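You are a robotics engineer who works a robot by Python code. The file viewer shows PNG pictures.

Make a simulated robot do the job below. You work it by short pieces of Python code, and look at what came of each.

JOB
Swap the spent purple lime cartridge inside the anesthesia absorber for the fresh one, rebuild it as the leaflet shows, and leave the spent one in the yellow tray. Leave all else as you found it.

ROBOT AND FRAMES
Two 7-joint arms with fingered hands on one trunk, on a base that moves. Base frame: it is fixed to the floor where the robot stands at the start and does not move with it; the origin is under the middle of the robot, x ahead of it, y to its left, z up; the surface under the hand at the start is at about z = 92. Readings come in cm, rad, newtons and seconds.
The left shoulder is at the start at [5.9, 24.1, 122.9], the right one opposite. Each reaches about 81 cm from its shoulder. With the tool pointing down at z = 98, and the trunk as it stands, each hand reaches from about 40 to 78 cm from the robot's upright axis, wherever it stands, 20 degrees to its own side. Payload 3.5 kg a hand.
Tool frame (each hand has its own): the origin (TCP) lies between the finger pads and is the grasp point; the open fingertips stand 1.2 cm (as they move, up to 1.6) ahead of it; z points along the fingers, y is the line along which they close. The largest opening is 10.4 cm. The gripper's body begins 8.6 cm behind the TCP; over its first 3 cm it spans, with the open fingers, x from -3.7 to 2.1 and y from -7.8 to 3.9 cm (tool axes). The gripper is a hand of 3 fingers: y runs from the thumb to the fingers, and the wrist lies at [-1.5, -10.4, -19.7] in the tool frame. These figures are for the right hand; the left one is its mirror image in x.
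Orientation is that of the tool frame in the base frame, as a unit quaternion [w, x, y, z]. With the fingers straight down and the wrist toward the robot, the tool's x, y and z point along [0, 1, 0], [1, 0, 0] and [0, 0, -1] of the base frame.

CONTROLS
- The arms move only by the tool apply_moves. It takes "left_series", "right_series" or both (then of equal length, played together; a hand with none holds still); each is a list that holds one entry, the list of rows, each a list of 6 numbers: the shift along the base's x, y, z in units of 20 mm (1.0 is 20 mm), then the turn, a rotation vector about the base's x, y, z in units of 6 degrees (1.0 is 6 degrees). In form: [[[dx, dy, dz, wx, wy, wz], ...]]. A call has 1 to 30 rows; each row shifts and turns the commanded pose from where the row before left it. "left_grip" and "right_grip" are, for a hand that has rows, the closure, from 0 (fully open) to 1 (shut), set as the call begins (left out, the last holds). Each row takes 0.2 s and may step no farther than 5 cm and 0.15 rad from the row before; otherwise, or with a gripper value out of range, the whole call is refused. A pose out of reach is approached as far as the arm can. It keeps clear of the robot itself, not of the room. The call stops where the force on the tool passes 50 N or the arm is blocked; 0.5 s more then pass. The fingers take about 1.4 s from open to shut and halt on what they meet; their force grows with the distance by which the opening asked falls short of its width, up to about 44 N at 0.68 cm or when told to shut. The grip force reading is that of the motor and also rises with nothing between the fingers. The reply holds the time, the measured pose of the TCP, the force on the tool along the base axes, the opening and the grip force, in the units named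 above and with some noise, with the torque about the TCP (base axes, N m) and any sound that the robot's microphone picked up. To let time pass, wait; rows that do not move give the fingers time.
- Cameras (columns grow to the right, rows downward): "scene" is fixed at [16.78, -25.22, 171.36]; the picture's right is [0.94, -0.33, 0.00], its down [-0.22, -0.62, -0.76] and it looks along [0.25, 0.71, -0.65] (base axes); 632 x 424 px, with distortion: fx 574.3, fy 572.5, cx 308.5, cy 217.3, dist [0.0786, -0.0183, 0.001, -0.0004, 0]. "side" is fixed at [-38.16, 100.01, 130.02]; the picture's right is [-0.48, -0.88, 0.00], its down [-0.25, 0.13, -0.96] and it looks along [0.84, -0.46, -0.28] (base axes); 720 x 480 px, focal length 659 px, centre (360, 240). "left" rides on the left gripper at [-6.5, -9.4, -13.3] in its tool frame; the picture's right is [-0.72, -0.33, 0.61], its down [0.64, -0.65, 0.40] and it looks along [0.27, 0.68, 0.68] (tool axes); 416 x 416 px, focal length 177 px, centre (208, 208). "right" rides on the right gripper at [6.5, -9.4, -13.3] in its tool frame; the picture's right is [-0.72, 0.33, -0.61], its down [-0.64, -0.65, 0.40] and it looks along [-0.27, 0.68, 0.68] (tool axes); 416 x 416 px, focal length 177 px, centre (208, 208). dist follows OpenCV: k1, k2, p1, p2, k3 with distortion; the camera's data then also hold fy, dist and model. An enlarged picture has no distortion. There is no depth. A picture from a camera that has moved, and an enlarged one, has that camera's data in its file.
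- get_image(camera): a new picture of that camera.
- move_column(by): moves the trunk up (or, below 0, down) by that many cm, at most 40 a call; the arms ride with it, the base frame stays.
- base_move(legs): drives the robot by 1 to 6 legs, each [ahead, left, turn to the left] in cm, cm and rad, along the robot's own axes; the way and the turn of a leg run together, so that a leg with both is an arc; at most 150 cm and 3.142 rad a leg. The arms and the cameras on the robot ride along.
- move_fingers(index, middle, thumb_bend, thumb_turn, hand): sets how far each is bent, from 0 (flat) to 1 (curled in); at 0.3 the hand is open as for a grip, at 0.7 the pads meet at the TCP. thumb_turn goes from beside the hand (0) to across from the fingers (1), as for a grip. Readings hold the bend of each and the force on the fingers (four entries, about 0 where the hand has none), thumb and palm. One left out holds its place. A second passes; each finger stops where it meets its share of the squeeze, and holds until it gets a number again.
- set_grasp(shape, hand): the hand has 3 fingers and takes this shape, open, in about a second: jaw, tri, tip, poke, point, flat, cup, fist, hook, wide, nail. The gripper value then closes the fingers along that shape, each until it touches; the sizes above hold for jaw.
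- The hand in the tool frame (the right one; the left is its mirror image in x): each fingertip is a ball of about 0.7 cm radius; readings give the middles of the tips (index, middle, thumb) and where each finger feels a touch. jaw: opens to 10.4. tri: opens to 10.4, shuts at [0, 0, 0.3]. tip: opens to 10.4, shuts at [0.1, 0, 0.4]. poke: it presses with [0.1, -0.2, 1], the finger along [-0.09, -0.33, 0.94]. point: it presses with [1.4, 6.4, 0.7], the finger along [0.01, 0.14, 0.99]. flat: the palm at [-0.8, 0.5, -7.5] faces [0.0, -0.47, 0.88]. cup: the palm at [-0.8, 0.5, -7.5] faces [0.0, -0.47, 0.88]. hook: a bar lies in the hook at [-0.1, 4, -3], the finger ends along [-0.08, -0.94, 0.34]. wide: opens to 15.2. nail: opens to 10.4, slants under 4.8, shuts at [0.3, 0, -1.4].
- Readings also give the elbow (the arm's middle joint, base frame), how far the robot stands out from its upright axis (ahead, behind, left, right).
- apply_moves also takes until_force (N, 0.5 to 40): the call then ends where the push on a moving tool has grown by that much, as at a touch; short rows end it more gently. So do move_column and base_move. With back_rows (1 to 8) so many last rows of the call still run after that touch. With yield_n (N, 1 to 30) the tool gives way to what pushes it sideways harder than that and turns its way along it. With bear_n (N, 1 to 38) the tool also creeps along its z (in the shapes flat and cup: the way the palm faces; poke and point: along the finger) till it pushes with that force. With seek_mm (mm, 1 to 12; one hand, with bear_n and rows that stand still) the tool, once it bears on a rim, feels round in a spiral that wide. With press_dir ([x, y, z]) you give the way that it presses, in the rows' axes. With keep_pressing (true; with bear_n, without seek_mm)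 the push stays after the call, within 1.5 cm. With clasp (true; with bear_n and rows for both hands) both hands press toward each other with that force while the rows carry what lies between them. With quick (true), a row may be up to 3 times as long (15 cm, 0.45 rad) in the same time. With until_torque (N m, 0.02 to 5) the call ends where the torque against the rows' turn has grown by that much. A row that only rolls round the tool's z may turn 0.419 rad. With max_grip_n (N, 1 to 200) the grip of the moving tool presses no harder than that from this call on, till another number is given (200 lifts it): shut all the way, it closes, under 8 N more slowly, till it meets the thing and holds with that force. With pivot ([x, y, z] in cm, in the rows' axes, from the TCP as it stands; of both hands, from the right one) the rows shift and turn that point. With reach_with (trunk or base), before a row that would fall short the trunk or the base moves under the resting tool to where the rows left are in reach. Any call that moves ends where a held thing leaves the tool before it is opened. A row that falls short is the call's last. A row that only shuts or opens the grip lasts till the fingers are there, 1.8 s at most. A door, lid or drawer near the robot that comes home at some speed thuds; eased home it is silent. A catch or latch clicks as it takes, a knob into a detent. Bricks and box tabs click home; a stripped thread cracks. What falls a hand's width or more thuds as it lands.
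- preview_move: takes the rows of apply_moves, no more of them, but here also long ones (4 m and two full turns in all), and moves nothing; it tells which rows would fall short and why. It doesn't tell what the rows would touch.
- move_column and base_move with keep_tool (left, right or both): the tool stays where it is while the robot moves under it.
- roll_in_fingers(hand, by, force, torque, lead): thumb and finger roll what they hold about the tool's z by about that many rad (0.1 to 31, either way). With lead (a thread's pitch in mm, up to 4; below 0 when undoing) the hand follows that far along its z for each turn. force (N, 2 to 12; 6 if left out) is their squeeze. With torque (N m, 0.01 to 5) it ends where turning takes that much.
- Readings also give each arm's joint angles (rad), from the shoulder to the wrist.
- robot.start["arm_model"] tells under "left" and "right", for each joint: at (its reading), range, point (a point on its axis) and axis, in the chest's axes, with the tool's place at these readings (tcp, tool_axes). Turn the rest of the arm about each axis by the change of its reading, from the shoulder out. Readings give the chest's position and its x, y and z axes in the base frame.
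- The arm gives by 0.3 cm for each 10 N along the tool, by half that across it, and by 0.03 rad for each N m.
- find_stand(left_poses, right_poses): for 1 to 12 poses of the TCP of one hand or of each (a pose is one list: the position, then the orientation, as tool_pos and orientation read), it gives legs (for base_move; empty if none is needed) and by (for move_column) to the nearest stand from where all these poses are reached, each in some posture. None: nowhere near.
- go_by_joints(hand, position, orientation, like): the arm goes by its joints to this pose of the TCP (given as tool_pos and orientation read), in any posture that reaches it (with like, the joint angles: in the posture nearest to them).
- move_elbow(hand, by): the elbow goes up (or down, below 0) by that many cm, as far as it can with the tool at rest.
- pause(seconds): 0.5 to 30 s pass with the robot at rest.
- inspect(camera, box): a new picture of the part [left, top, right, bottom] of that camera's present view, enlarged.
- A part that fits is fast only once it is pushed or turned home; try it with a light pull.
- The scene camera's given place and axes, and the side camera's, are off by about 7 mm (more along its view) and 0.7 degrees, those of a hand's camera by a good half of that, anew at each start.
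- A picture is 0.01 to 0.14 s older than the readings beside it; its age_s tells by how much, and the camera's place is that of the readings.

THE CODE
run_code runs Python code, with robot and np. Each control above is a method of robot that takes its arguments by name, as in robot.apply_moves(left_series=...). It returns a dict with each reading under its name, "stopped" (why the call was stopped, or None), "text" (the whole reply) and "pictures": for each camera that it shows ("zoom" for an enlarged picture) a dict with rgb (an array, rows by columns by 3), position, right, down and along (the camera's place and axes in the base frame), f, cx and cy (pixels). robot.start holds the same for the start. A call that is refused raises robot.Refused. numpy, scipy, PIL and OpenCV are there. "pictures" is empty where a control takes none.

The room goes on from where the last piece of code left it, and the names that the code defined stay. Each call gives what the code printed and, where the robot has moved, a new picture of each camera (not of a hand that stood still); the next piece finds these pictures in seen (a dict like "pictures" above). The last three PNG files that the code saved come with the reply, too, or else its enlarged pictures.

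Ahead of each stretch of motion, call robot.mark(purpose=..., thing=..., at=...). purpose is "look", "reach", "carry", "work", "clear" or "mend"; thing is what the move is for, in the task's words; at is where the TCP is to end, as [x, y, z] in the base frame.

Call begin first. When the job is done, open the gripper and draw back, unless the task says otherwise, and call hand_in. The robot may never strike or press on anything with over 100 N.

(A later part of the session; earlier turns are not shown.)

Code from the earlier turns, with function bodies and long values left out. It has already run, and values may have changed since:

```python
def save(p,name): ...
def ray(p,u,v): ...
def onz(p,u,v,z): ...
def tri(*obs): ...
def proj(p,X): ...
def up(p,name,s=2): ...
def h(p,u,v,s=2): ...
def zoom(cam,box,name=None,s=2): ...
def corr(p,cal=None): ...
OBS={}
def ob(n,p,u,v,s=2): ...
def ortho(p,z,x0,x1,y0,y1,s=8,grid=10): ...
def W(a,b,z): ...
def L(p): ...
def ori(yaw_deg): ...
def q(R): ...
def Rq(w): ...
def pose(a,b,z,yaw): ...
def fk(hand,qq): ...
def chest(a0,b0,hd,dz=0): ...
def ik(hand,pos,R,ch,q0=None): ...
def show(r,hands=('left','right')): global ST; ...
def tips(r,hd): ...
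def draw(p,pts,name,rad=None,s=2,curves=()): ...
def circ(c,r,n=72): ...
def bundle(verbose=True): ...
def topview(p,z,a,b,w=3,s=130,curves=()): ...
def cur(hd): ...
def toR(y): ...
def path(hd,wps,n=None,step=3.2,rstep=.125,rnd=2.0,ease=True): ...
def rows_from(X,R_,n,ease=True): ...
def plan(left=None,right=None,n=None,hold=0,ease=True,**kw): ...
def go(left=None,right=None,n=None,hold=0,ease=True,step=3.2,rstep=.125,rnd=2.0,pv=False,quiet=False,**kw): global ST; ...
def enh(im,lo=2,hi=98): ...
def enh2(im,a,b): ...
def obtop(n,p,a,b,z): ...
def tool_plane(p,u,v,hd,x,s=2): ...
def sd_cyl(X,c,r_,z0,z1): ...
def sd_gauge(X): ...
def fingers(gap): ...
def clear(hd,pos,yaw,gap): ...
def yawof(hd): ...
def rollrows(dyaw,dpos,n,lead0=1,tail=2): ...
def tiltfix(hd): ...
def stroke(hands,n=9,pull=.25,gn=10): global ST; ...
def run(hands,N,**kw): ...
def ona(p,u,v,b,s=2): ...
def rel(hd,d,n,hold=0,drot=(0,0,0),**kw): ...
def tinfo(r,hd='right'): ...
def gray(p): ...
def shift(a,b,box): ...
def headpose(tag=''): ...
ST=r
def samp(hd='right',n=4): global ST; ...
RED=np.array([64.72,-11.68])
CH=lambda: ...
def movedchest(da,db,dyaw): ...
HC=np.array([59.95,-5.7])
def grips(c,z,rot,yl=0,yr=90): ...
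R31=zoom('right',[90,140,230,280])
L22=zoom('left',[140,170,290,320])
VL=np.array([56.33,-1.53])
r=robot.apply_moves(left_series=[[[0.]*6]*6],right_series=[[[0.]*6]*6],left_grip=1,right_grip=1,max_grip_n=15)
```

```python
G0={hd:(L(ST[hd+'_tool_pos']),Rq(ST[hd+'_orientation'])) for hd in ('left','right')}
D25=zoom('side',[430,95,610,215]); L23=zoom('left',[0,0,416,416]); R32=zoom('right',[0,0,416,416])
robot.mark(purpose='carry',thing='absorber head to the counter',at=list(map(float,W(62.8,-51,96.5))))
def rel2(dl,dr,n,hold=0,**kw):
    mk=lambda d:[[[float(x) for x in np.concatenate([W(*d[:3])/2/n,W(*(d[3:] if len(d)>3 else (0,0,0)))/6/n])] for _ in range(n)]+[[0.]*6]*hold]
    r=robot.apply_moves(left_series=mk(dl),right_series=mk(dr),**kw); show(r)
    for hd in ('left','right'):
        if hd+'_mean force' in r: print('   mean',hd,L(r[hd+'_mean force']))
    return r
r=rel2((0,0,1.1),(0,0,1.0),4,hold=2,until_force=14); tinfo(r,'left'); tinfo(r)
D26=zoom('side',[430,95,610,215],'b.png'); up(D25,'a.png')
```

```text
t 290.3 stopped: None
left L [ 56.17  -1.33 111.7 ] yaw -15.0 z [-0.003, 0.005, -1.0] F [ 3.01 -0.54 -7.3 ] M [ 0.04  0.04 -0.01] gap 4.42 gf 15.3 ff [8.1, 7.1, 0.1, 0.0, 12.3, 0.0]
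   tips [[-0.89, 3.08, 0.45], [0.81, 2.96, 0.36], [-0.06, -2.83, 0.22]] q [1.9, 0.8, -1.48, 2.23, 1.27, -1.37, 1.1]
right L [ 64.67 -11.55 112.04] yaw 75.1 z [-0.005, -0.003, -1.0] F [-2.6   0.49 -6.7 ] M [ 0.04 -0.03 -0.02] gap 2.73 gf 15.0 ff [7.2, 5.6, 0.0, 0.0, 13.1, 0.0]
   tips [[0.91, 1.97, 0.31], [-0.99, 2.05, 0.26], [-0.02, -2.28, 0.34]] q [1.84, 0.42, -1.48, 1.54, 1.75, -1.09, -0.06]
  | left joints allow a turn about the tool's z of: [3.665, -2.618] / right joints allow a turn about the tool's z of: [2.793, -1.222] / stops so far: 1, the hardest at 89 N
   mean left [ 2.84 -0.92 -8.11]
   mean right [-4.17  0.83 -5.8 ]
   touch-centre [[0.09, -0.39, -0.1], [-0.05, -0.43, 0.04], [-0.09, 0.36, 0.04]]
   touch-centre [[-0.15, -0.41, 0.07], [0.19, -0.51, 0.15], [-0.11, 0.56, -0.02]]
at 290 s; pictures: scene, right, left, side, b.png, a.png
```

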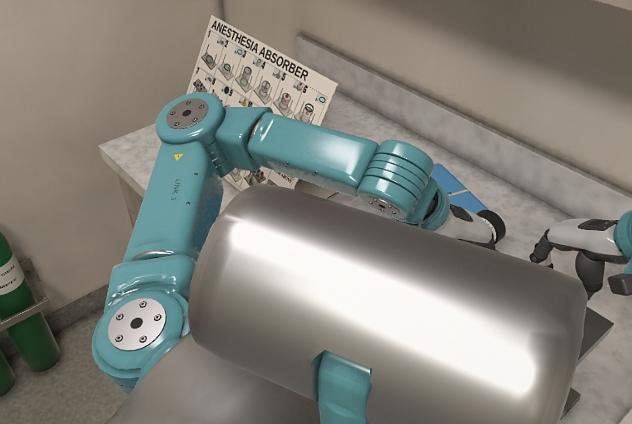

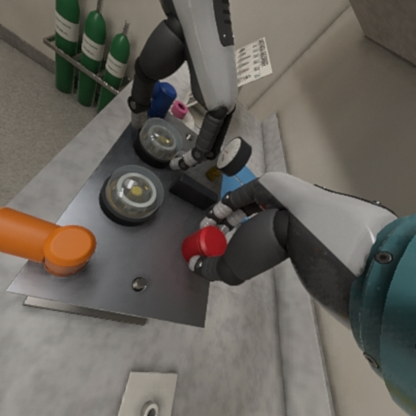

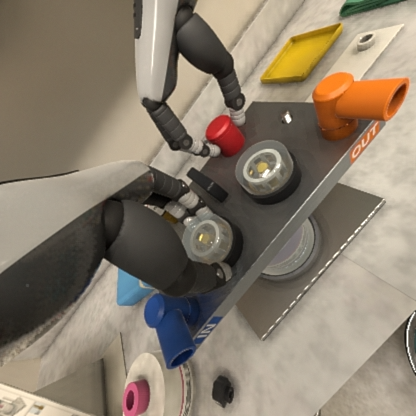

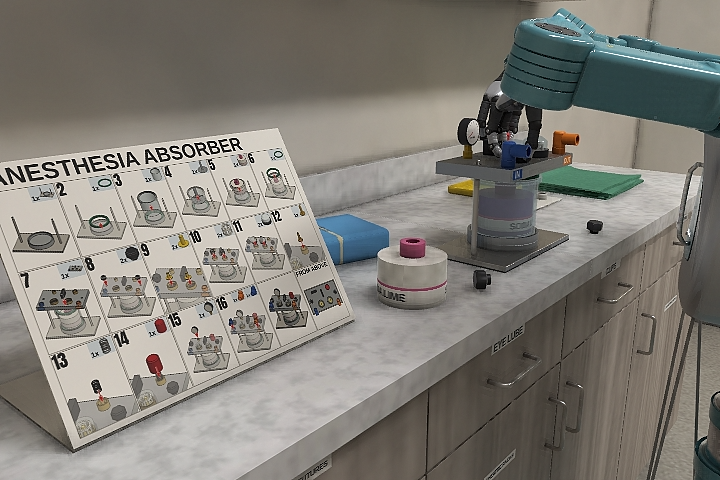

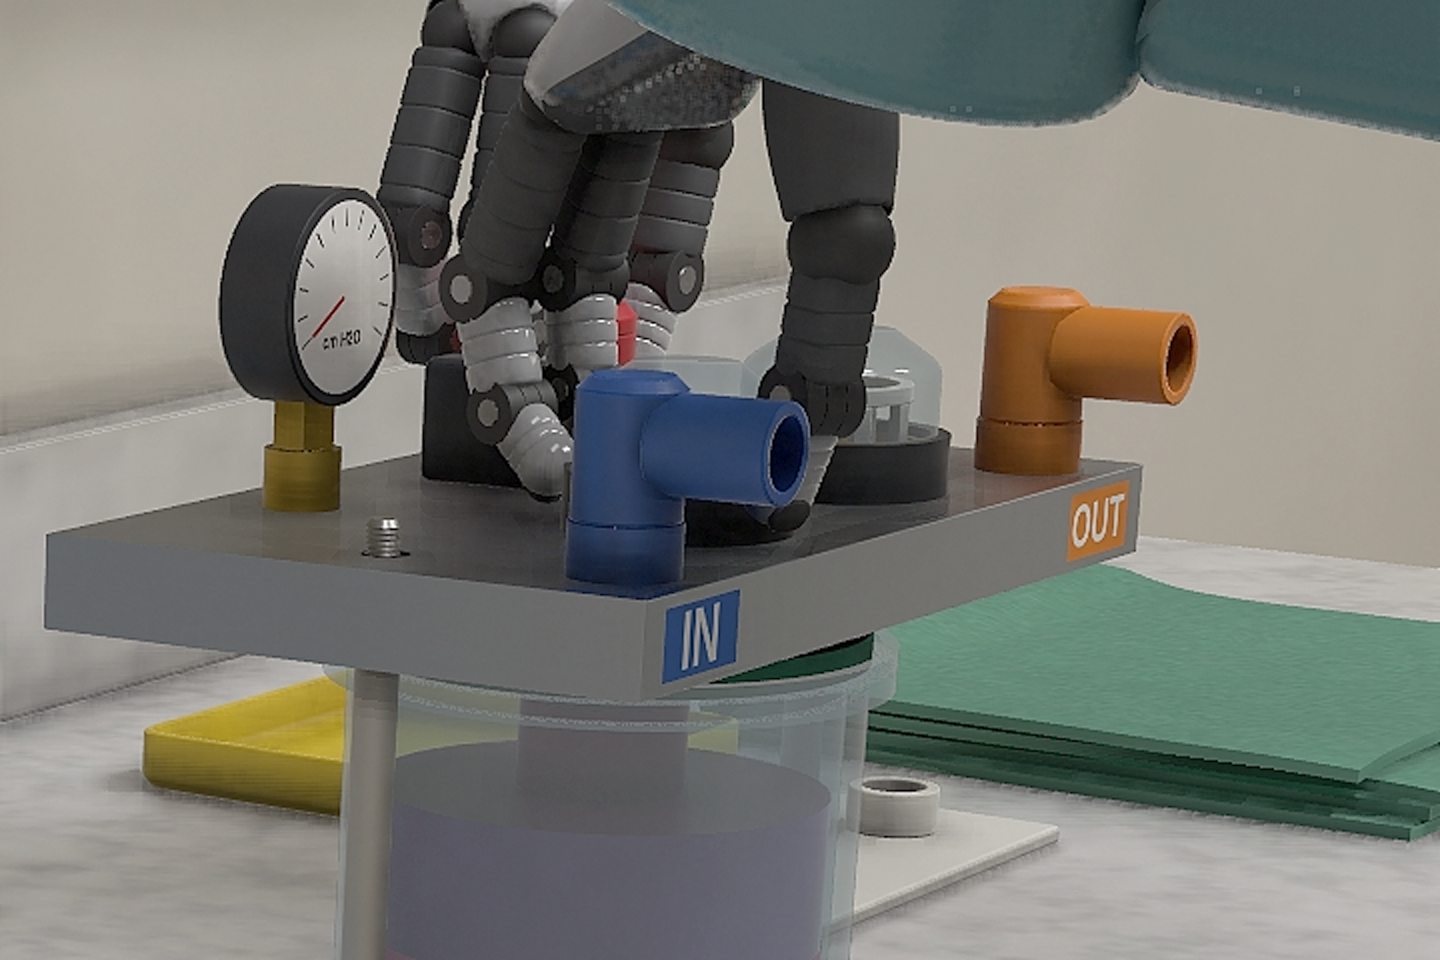

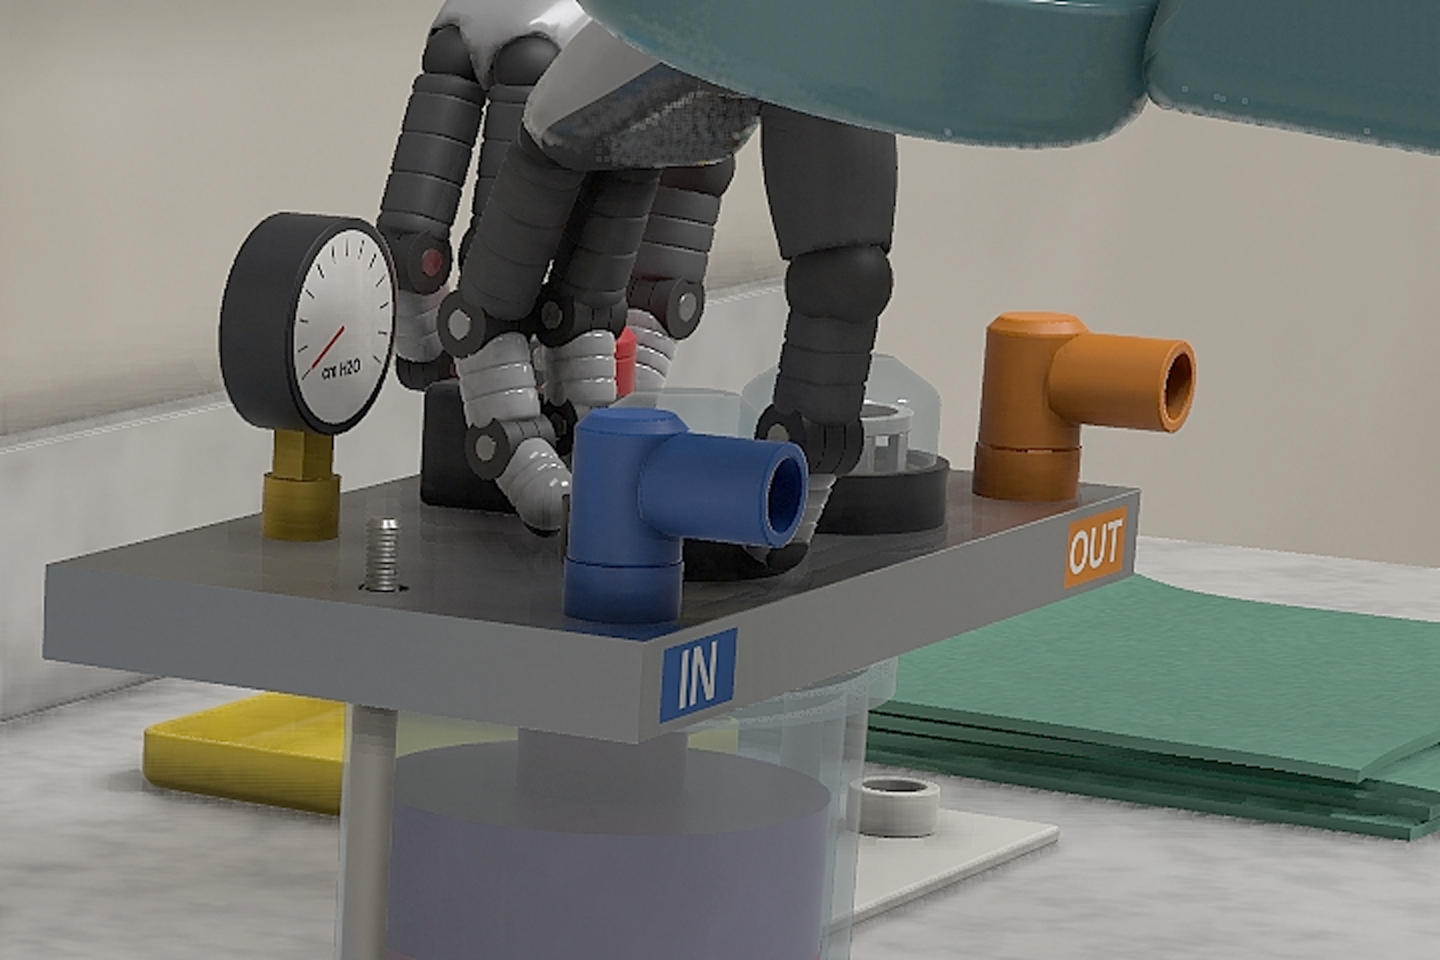

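```python
r=rel2((0.05,0,4.1),(-0.05,0,4.35),10,hold=2,until_force=7,max_grip_n=20); tinfo(r,'left'); tinfo(r)
D27=zoom('side',[430,85,610,205],'b.png')
```

```text
t 292.9 stopped: None
left L [ 56.35  -1.38 115.97] yaw -15.0 z [-0.003, 0.001, -1.0] F [ 0.73 -1.69 -6.5 ] M [-0.07 -0.04  0.06] gap 4.2 gf 20.2 ff [9.9, 10.1, 0.0, 0.0, 17.9, 0.0]
   tips [[-0.89, 3.08, 0.45], [0.89, 2.86, 0.4], [-0.1, -2.85, 0.31]] q [1.97, 0.78, -1.4, 2.17, 1.39, -1.43, 1.05]
right L [ 64.8  -11.65 116.74] yaw 75.0 z [-0.004, -0.005, -1.0] F [-1.59  1.7  -6.3 ] M [-0.01 -0.04 -0.09] gap 2.51 gf 20.0 ff [9.9, 9.7, 0.1, 0.0, 18.1, 0.0]
   tips [[0.91, 1.97, 0.31], [-0.93, 2.09, 0.43], [0.01, -2.15, 0.32]] q [1.91, 0.39, -1.43, 1.48, 1.8, -1.18, -0.07]
  | left joints allow a turn about the tool's z of: [3.491, -2.618] / right joints allow a turn about the tool's z of: [2.618, -1.047] / stops so far: 1, the hardest at 89 N
   mean left [ 0.61 -1.56 -6.93]
   mean right [-0.52  1.93 -5.63]
   touch-centre [[-0.02, -0.49, -0.07], [-0.15, -0.38, 0.01], [-0.03, 0.49, 0.04]]
   touch-centre [[-0.15, -0.37, 0.06], [0.09, -0.38, -0.03], [-0.09, 0.44, -0.08]]
at 293 s; pictures: scene, right, left, side, b.png
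```

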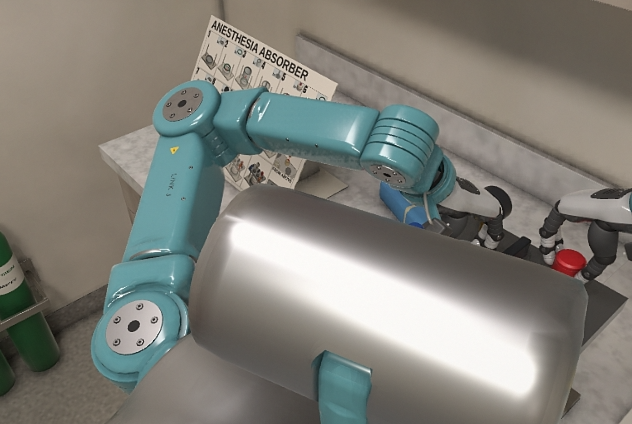

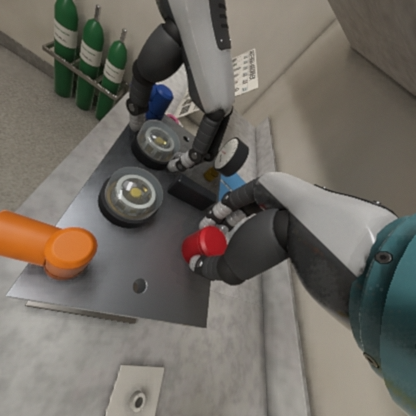

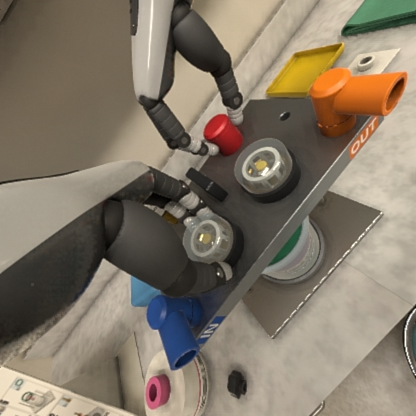

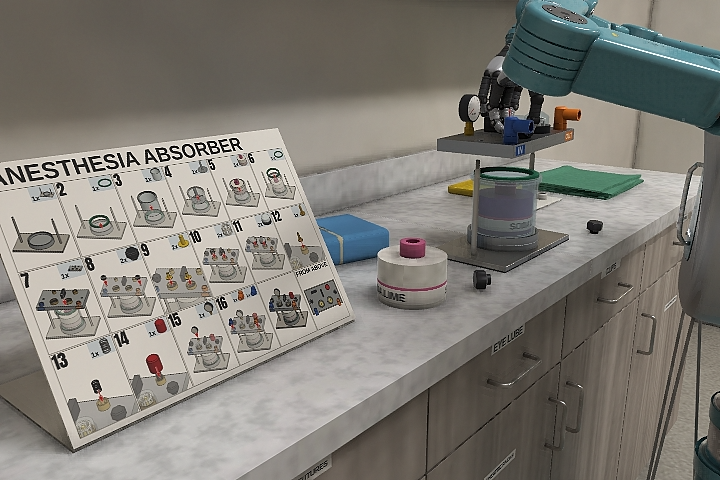

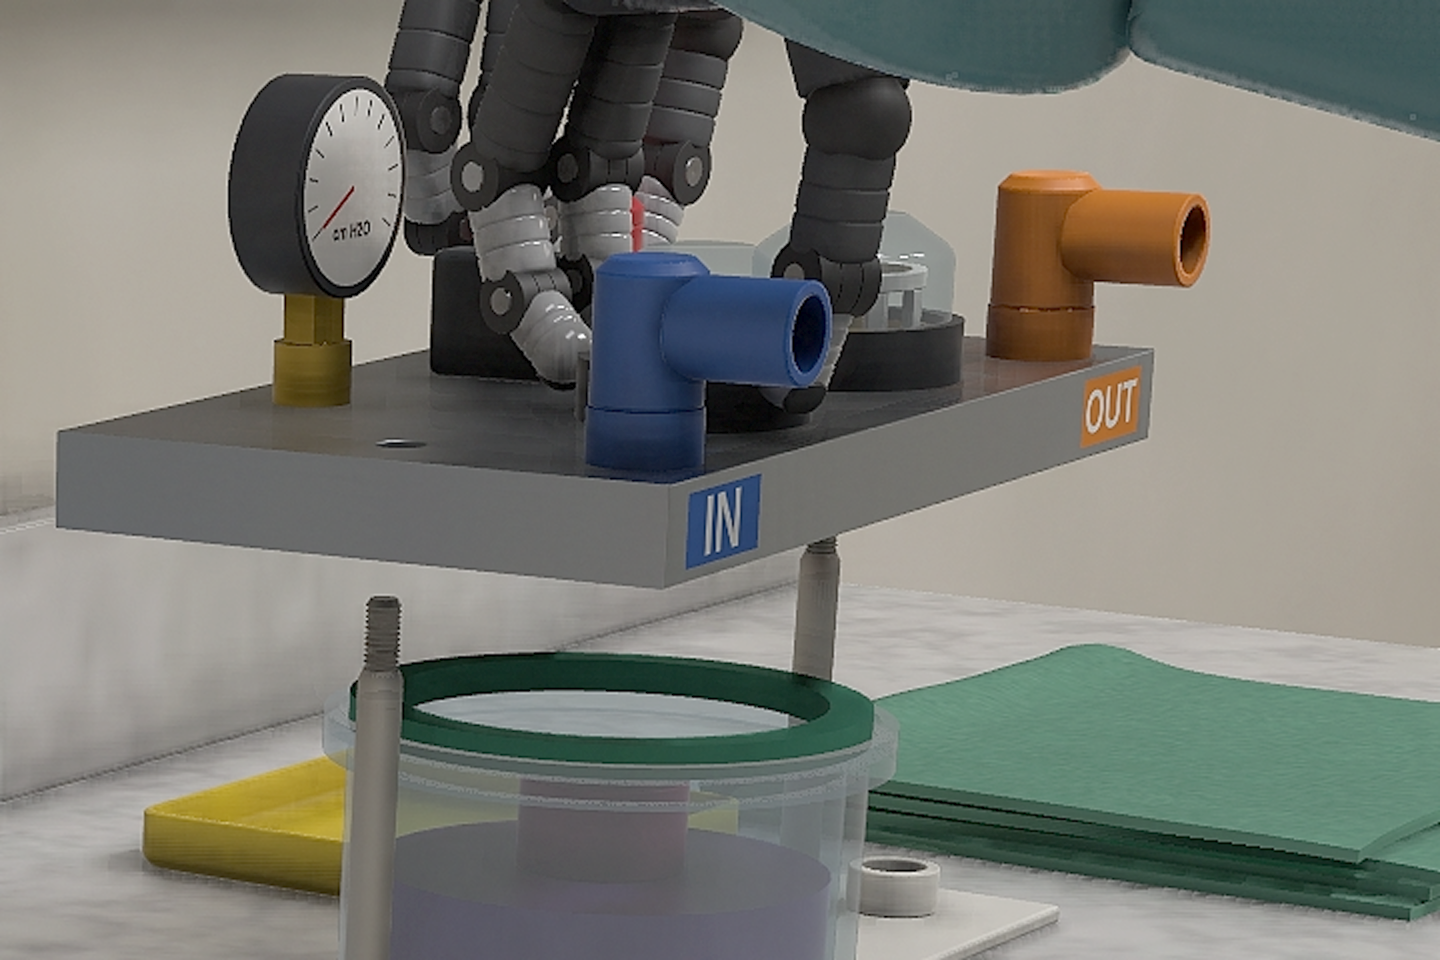

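```python
print('towel corner',L(onz(corr(D27),705,459,92.05)))
STUD={'L':L(tri(*[(corr(p),u,v) for p,u,v in OBS['studL']])[0])}
G1={hd:(L(ST[hd+'_tool_pos']),Rq(ST[hd+'_orientation'])) for hd in ('left','right')}
L24=zoom('left',[0,0,416,416]); R33=zoom('right',[0,0,416,416])
def basemove(da,db,**kw):
    hd=ST['robot x, y, heading'][2]; d=W(da,db,0)
    r=robot.base_move(legs=[[float(d[0]*np.cos(hd)+d[1]*np.sin(hd)),float(-d[0]*np.sin(hd)+d[1]*np.cos(hd)),0.]],**kw); show(r); print(L([*r['robot x, y, heading'][:2],0]),r['robot x, y, heading'][2]); return r
r=basemove(0,-11)
def both(offs,**kw):
    pl,_=cur('left'); pr_,_=cur('right')
    return go(left=[tuple(pl+o) for o in offs],right=[tuple(pr_+o) for o in offs],**kw)
mid=(cur('left')[0]-G0['left'][0]+cur('right')[0]-G0['right'][0])/2; print(mid)
PH=np.array([58.0,-45.0]); d=np.array([*(PH-HC),-14.95])-mid; print(d)
offs=[np.array([d[0]*.6,d[1]+11,.4]),np.array([d[0],d[1],-6]),np.array([d[0],d[1],d[2]+1.2])]
both(offs,step=2.6,rnd=2.5,pv=True);
```

```text
towel corner [ 59.18 -58.68  92.05]
t 297.5 stopped: None
left L [ 56.33 -12.42 115.93] yaw -15.0 z [-0.003, 0.001, -1.0] F [ 0.24 -2.13 -6.6 ] M [-0.01 -0.05  0.05] gap 4.22 gf 20.2 ff [9.8, 9.8, 0.0, 0.0, 17.9, 0.1]
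   tips [[-0.9, 3.03, 0.43], [0.89, 2.86, 0.4], [-0.1, -2.85, 0.31]] q [1.97, 0.78, -1.4, 2.17, 1.39, -1.43, 1.05]
right L [ 64.95 -22.65 116.83] yaw 74.9 z [-0.002, -0.006, -1.0] F [-0.53  0.85 -5.9 ] M [-0.01 -0.04 -0.12] gap 2.45 gf 20.0 ff [9.9, 9.9, 0.0, 0.0, 18.9, 0.0]
   tips [[1.0, 2.01, 0.35], [-0.93, 2.09, 0.43], [0.01, -2.15, 0.32]] q [1.91, 0.39, -1.43, 1.48, 1.8, -1.18, -0.07]
  | stops so far: 1, the hardest at 89 N
[ 14.31 -29.04   0.  ] 0.495
[  0.14 -10.99   5.24]
[ -2.09 -28.31 -20.19]
18 rows; every row is in reach
left fingertips at the last pose, as now bent (base frame): [[68.4, -18.7, 96.6], [68.1, -16.9, 96.6], [62.4, -18.6, 96.7]]
right fingertips at the last pose, as now bent (base frame): [[75.7, -22.6, 97.4], [77.6, -22.3, 97.4], [77.2, -26.7, 97.5]]
at 298 s; pictures: scene, right, left, side, 249_zoom.png, 250_zoom.png
```

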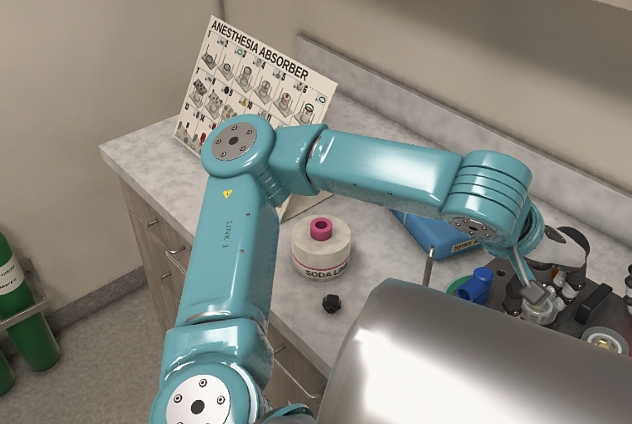

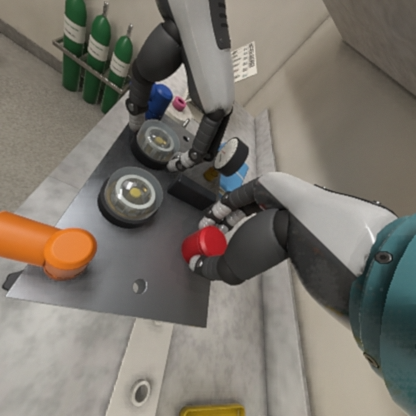

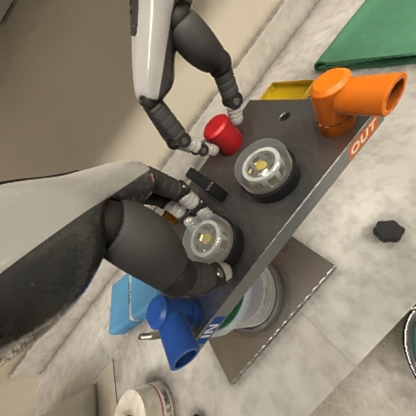

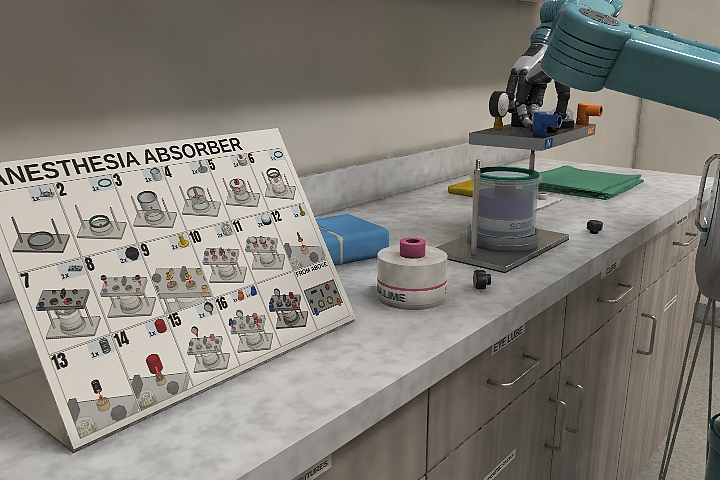

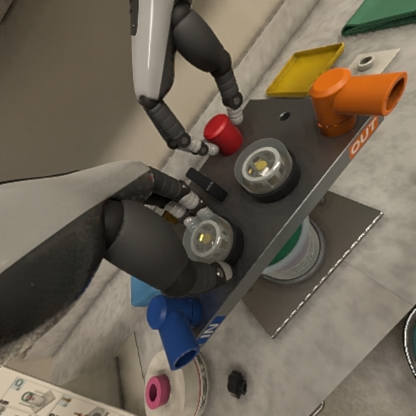

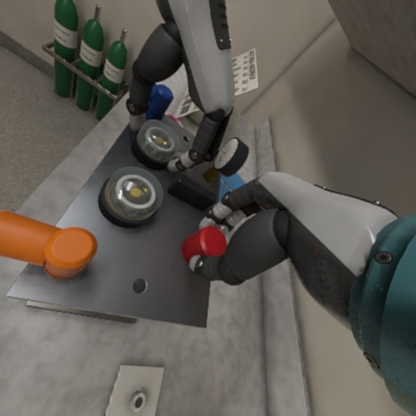

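```python
L25=zoom('left',[300,0,416,116],'a.png')
sl=seen['left']; sl['cam']='left'
print('towel edge',L(onz(corr(sl),315,70,92.1)),L(onz(corr(sl),415,52,92.1)),'knob',L(onz(corr(sl),388,230,93.6)))
PH=np.array([58.7,-43.4]); d=np.array([*(PH-HC),-14.95])-mid
offs=[np.array([d[0]*.6,-18.5,.4]),np.array([d[0],d[1],-6]),np.array([d[0],d[1],d[2]+1.1])]
r=both(offs,step=2.6,rnd=2.5)
D28=zoom('side',[520,140,700,260],'b.png')
```

```text
towel edge [ 85.24 -60.92  92.1 ] [ 65.46 -62.73  92.1 ] knob [ 50.13 -27.7   93.6 ]
t 302.1 stopped: None
left L [ 55.05 -39.1   96.98] yaw -15.0 z [-0.004, 0.003, -1.0] F [ 1.18 -1.65 -7.4 ] M [0.02 0.07 0.05] gap 4.18 gf 20.4 ff [9.6, 8.9, 0.0, 0.1, 16.9, 0.0]
   tips [[-0.96, 3.0, 0.36], [0.86, 2.85, 0.34], [0.09, -2.88, 0.25]] q [1.5, -0.12, -1.62, 1.74, 0.75, -1.52, 1.49]
right L [ 63.43 -49.35  97.51] yaw 74.9 z [-0.001, -0.004, -1.0] F [-1.01  1.8  -4.4 ] M [ 0.   -0.04 -0.09] gap 2.47 gf 19.7 ff [10.8, 9.3, 0.0, 0.0, 18.2, 0.0]
   tips [[0.9, 1.91, 0.38], [-0.93, 2.09, 0.43], [0.08, -2.16, 0.29]] q [1.49, 1.18, -1.5, 1.82, 1.86, -0.95, -0.68]
  | left joints allow a turn about the tool's z of: [2.269, -0.698] / right joints allow a turn about the tool's z of: [3.142, -2.618] / stops so far: 1, the hardest at 89 N
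at 302 s; pictures: scene, right, left, side, a.png, b.png
```

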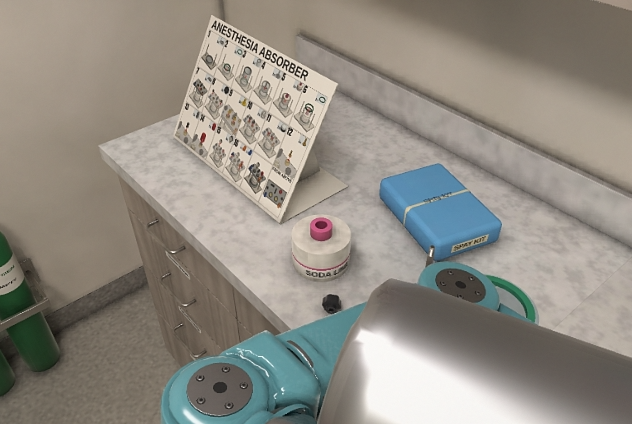

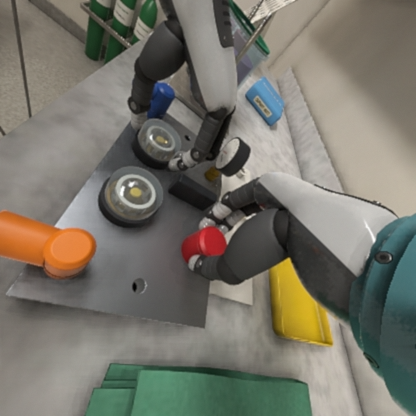

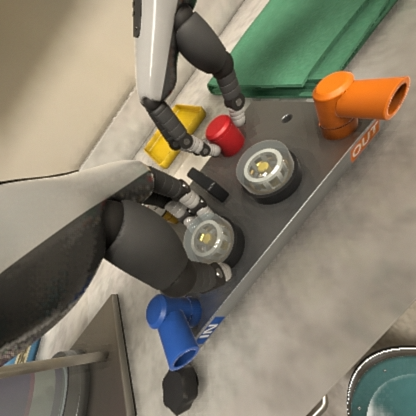

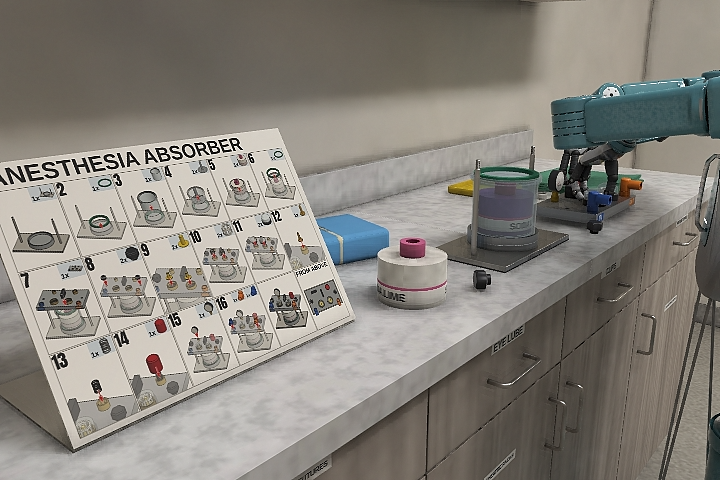

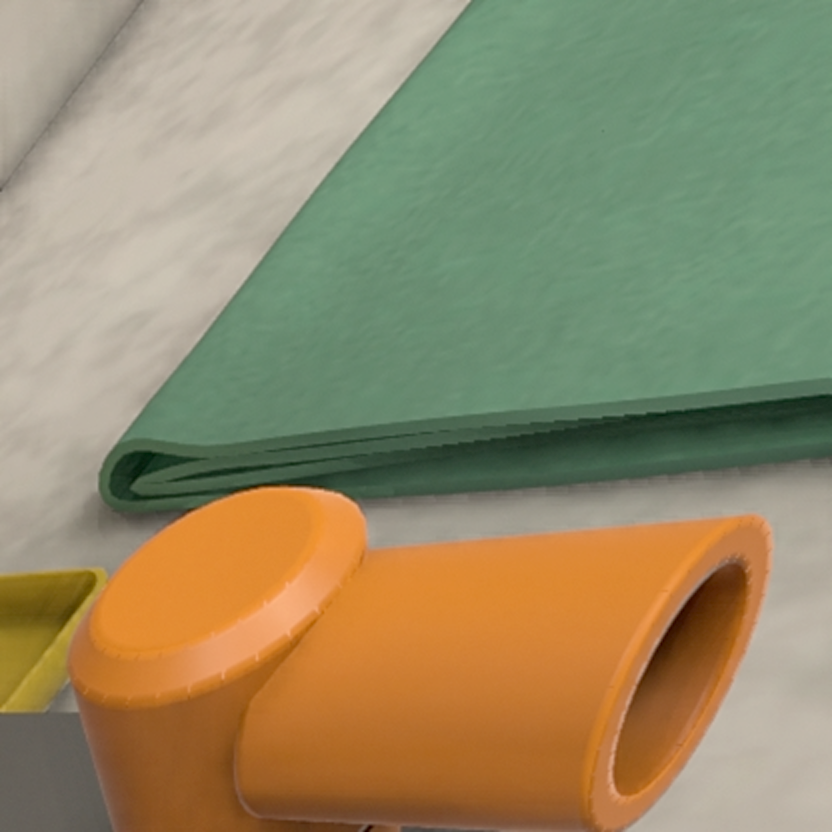

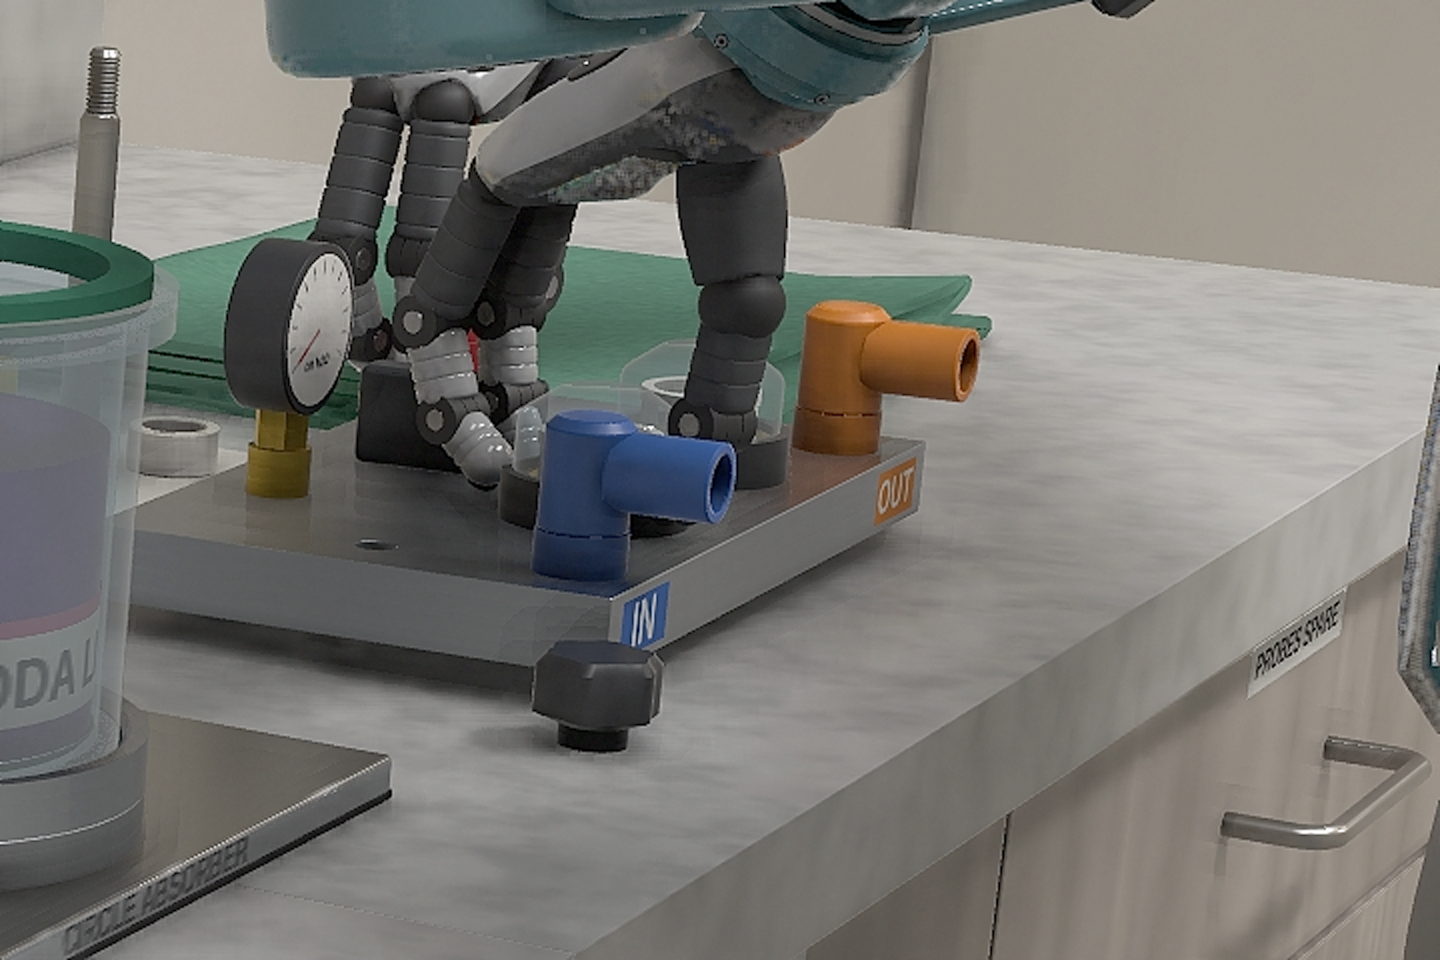

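```python
r=rel2((0,0,-1.45),(0,0,-1.3),6,hold=2,until_force=9)
```

```text
t 304.2 stopped: stopped in row 8 (left hand): the force on the tool changed by as much as was asked; the commanded pose now lies on the row's line, as far along as the tool got
left L [ 54.87 -39.21  95.81] yaw -15.0 z [-0.004, 0.003, -1.0] F [-0.61 -0.73 -3.9 ] M [0.04 0.05 0.02] gap 4.15 gf 20.1 ff [9.8, 8.5, 0.0, 0.1, 17.7, 0.0]
   tips [[-0.96, 3.0, 0.36], [0.9, 2.73, 0.35], [-0.13, -2.9, 0.29]] q [1.44, -0.12, -1.6, 1.73, 0.69, -1.54, 1.46]
right L [ 63.5  -49.34  96.6 ] yaw 74.9 z [-0.002, -0.006, -1.0] F [-1.01  1.8  -3.3 ] M [ 0.02  0.01 -0.04] gap 2.45 gf 20.7 ff [10.3, 9.5, 0.0, 0.1, 19.0, 0.1]
   tips [[0.9, 1.91, 0.38], [-0.88, 1.92, 0.41], [0.13, -2.24, 0.35]] q [1.47, 1.17, -1.5, 1.81, 1.85, -0.94, -0.69]
  | left joints allow a turn about the tool's z of: [2.269, -0.698] / right joints allow a turn about the tool's z of: [3.142, -2.618] / stops so far: 1, the hardest at 89 N / stopped in row 8 (left hand): the force on the tool changed by as much as was asked; the commanded pose now lies on the row's line, as far along as the tool got
   mean left [ 2.1  -0.95  1.1 ]
   mean right [-1.37  0.28  0.88]
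at 304 s; pictures: scene, right, left, side
```

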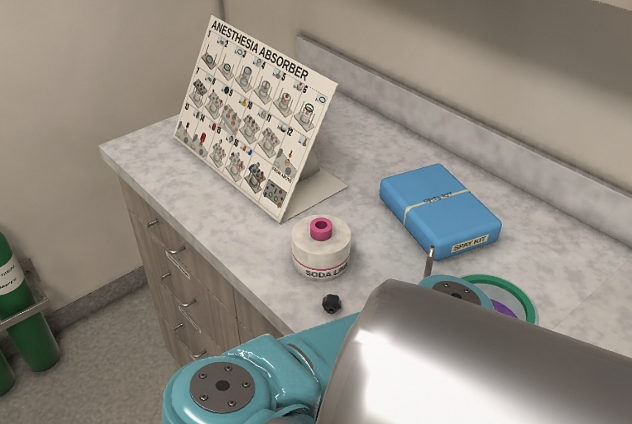

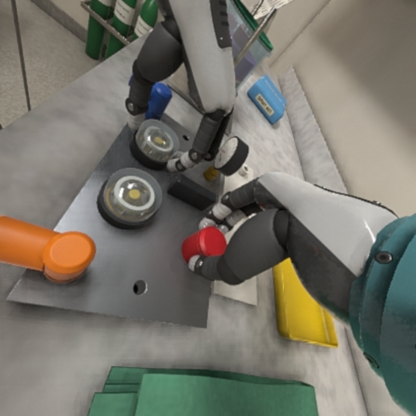

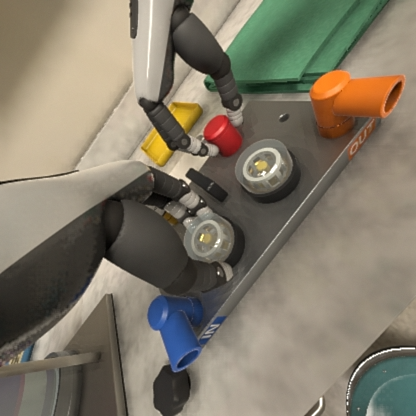

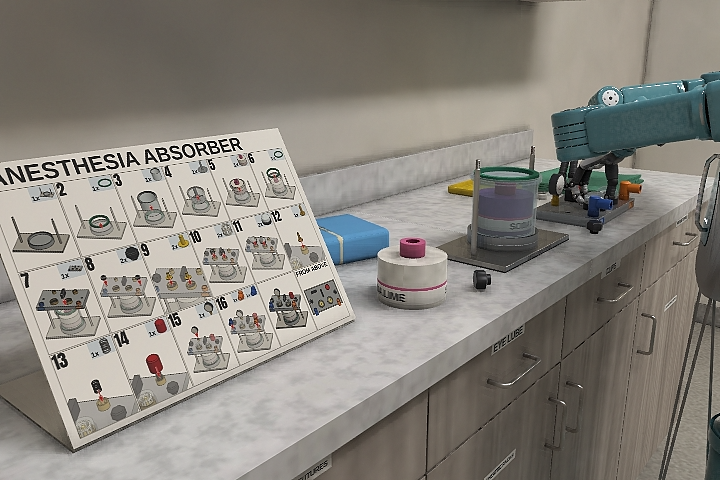

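```python
D29=zoom('side',[462,140,552,200]); 
CC=np.array([59.95,-5.7])
cs=[circ(W(*CC,107.0),5.9),circ(W(*CC,107.0),4.9),circ(W(*CC,106.45),6.45),circ(W(*CC,102.6),4.87),circ(W(*CC,105.0),1.85)]
draw(D29,[W(60.04,5.05,110.65),W(59.96,-16.58,110.65)],'a.png',curves=cs)
up(D29,'b.png')
C4=zoom('scene',[400,230,560,337],'c.png')
```

```text
at 304 s; pictures: a.png, b.png, c.png
```

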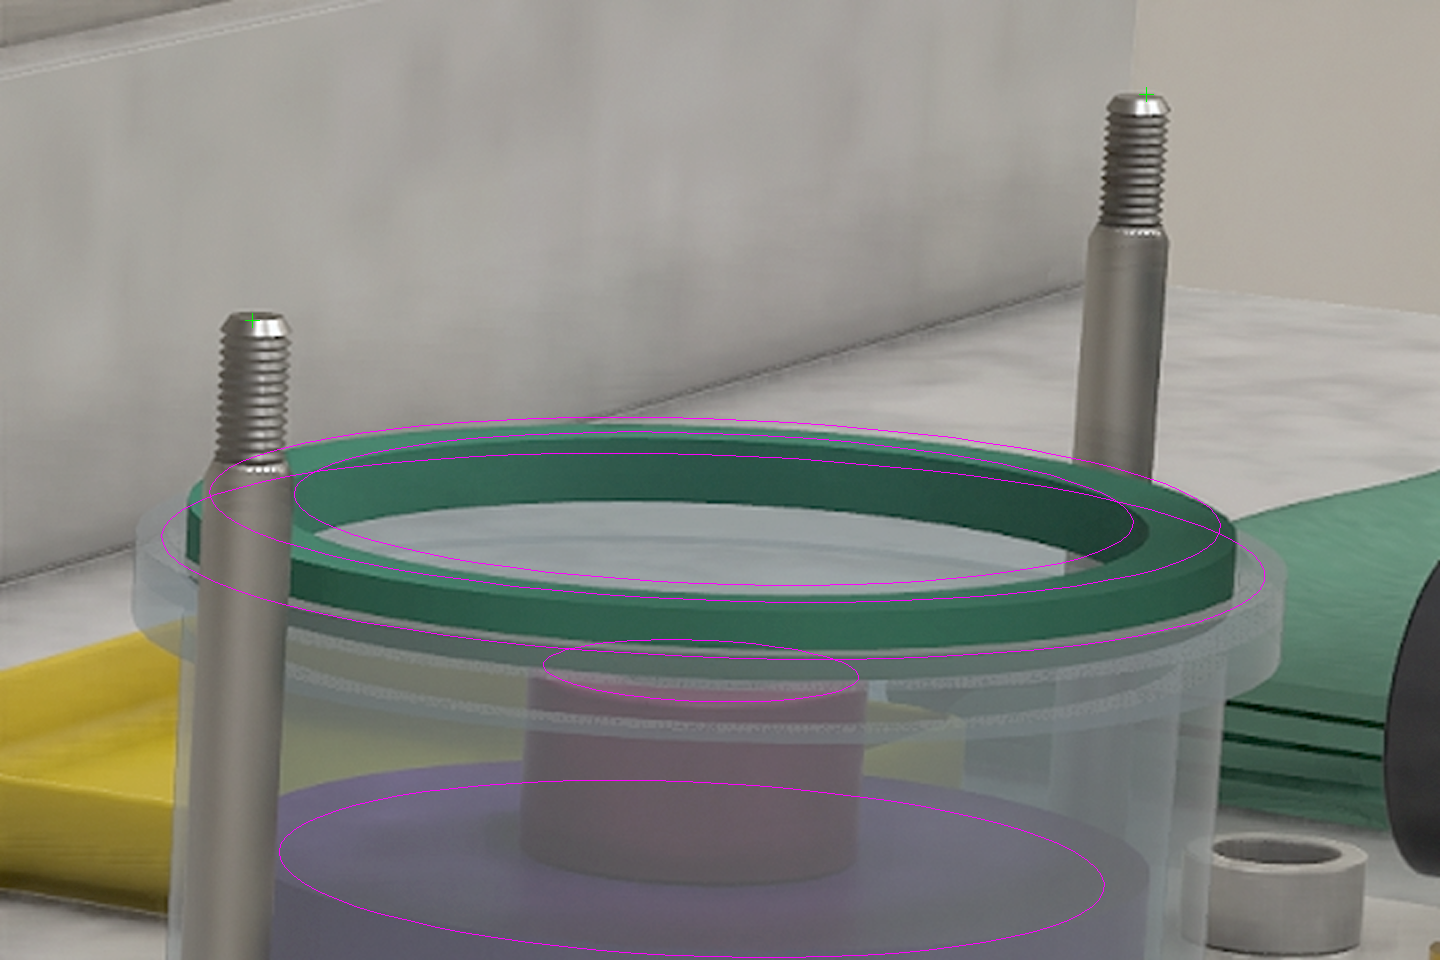

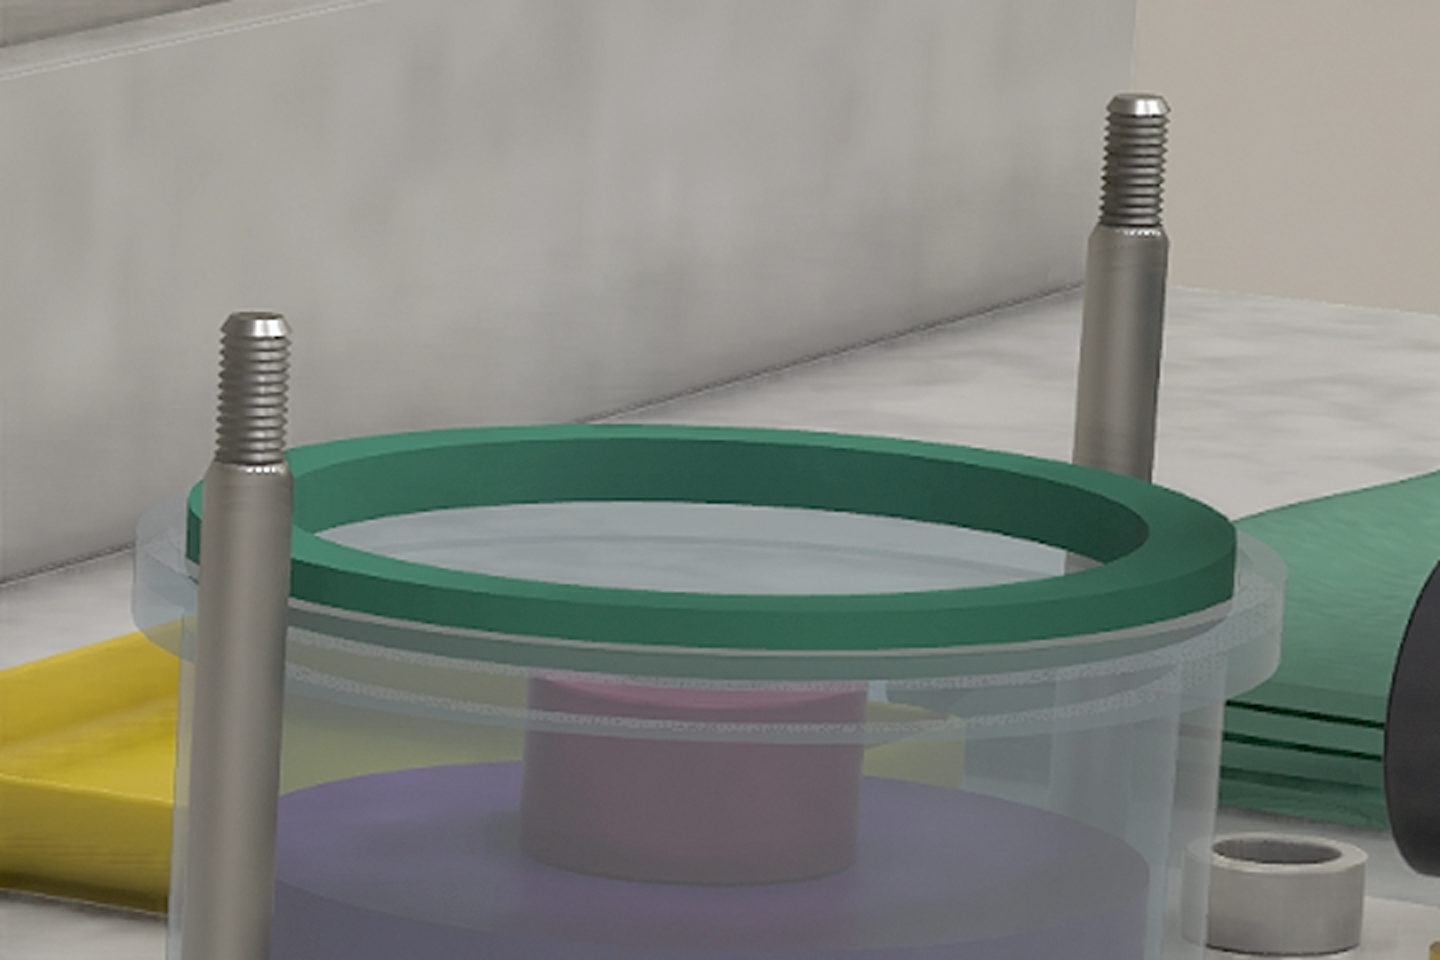

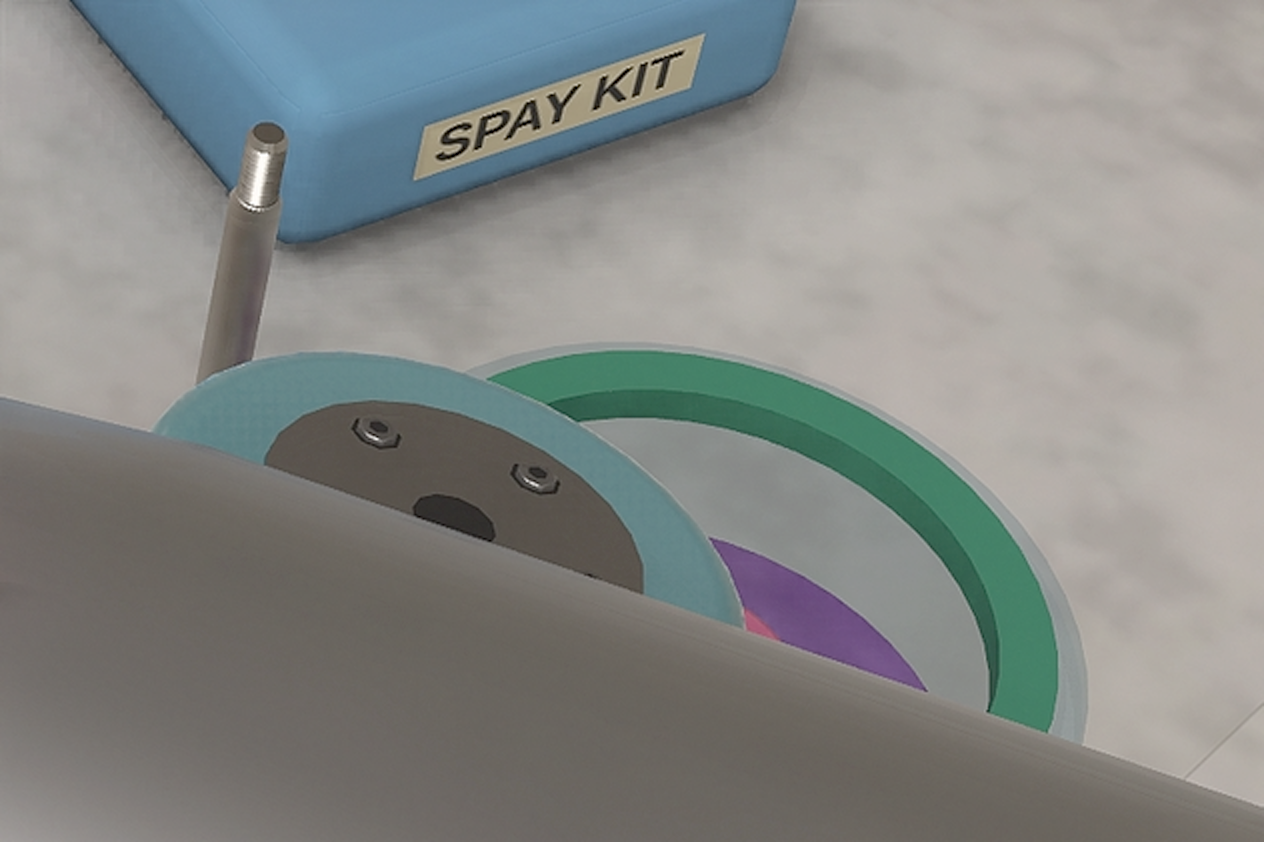

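```python
P={}
for c in ['side','left','right']:
    P[c]=robot.get_image(camera=c)['pictures'][c]; P[c]['cam']=c
    up(P[c],'now_'+c+'.png',2)
```

```text
at 304 s; pictures: now_side.png, now_left.png, now_right.png
```

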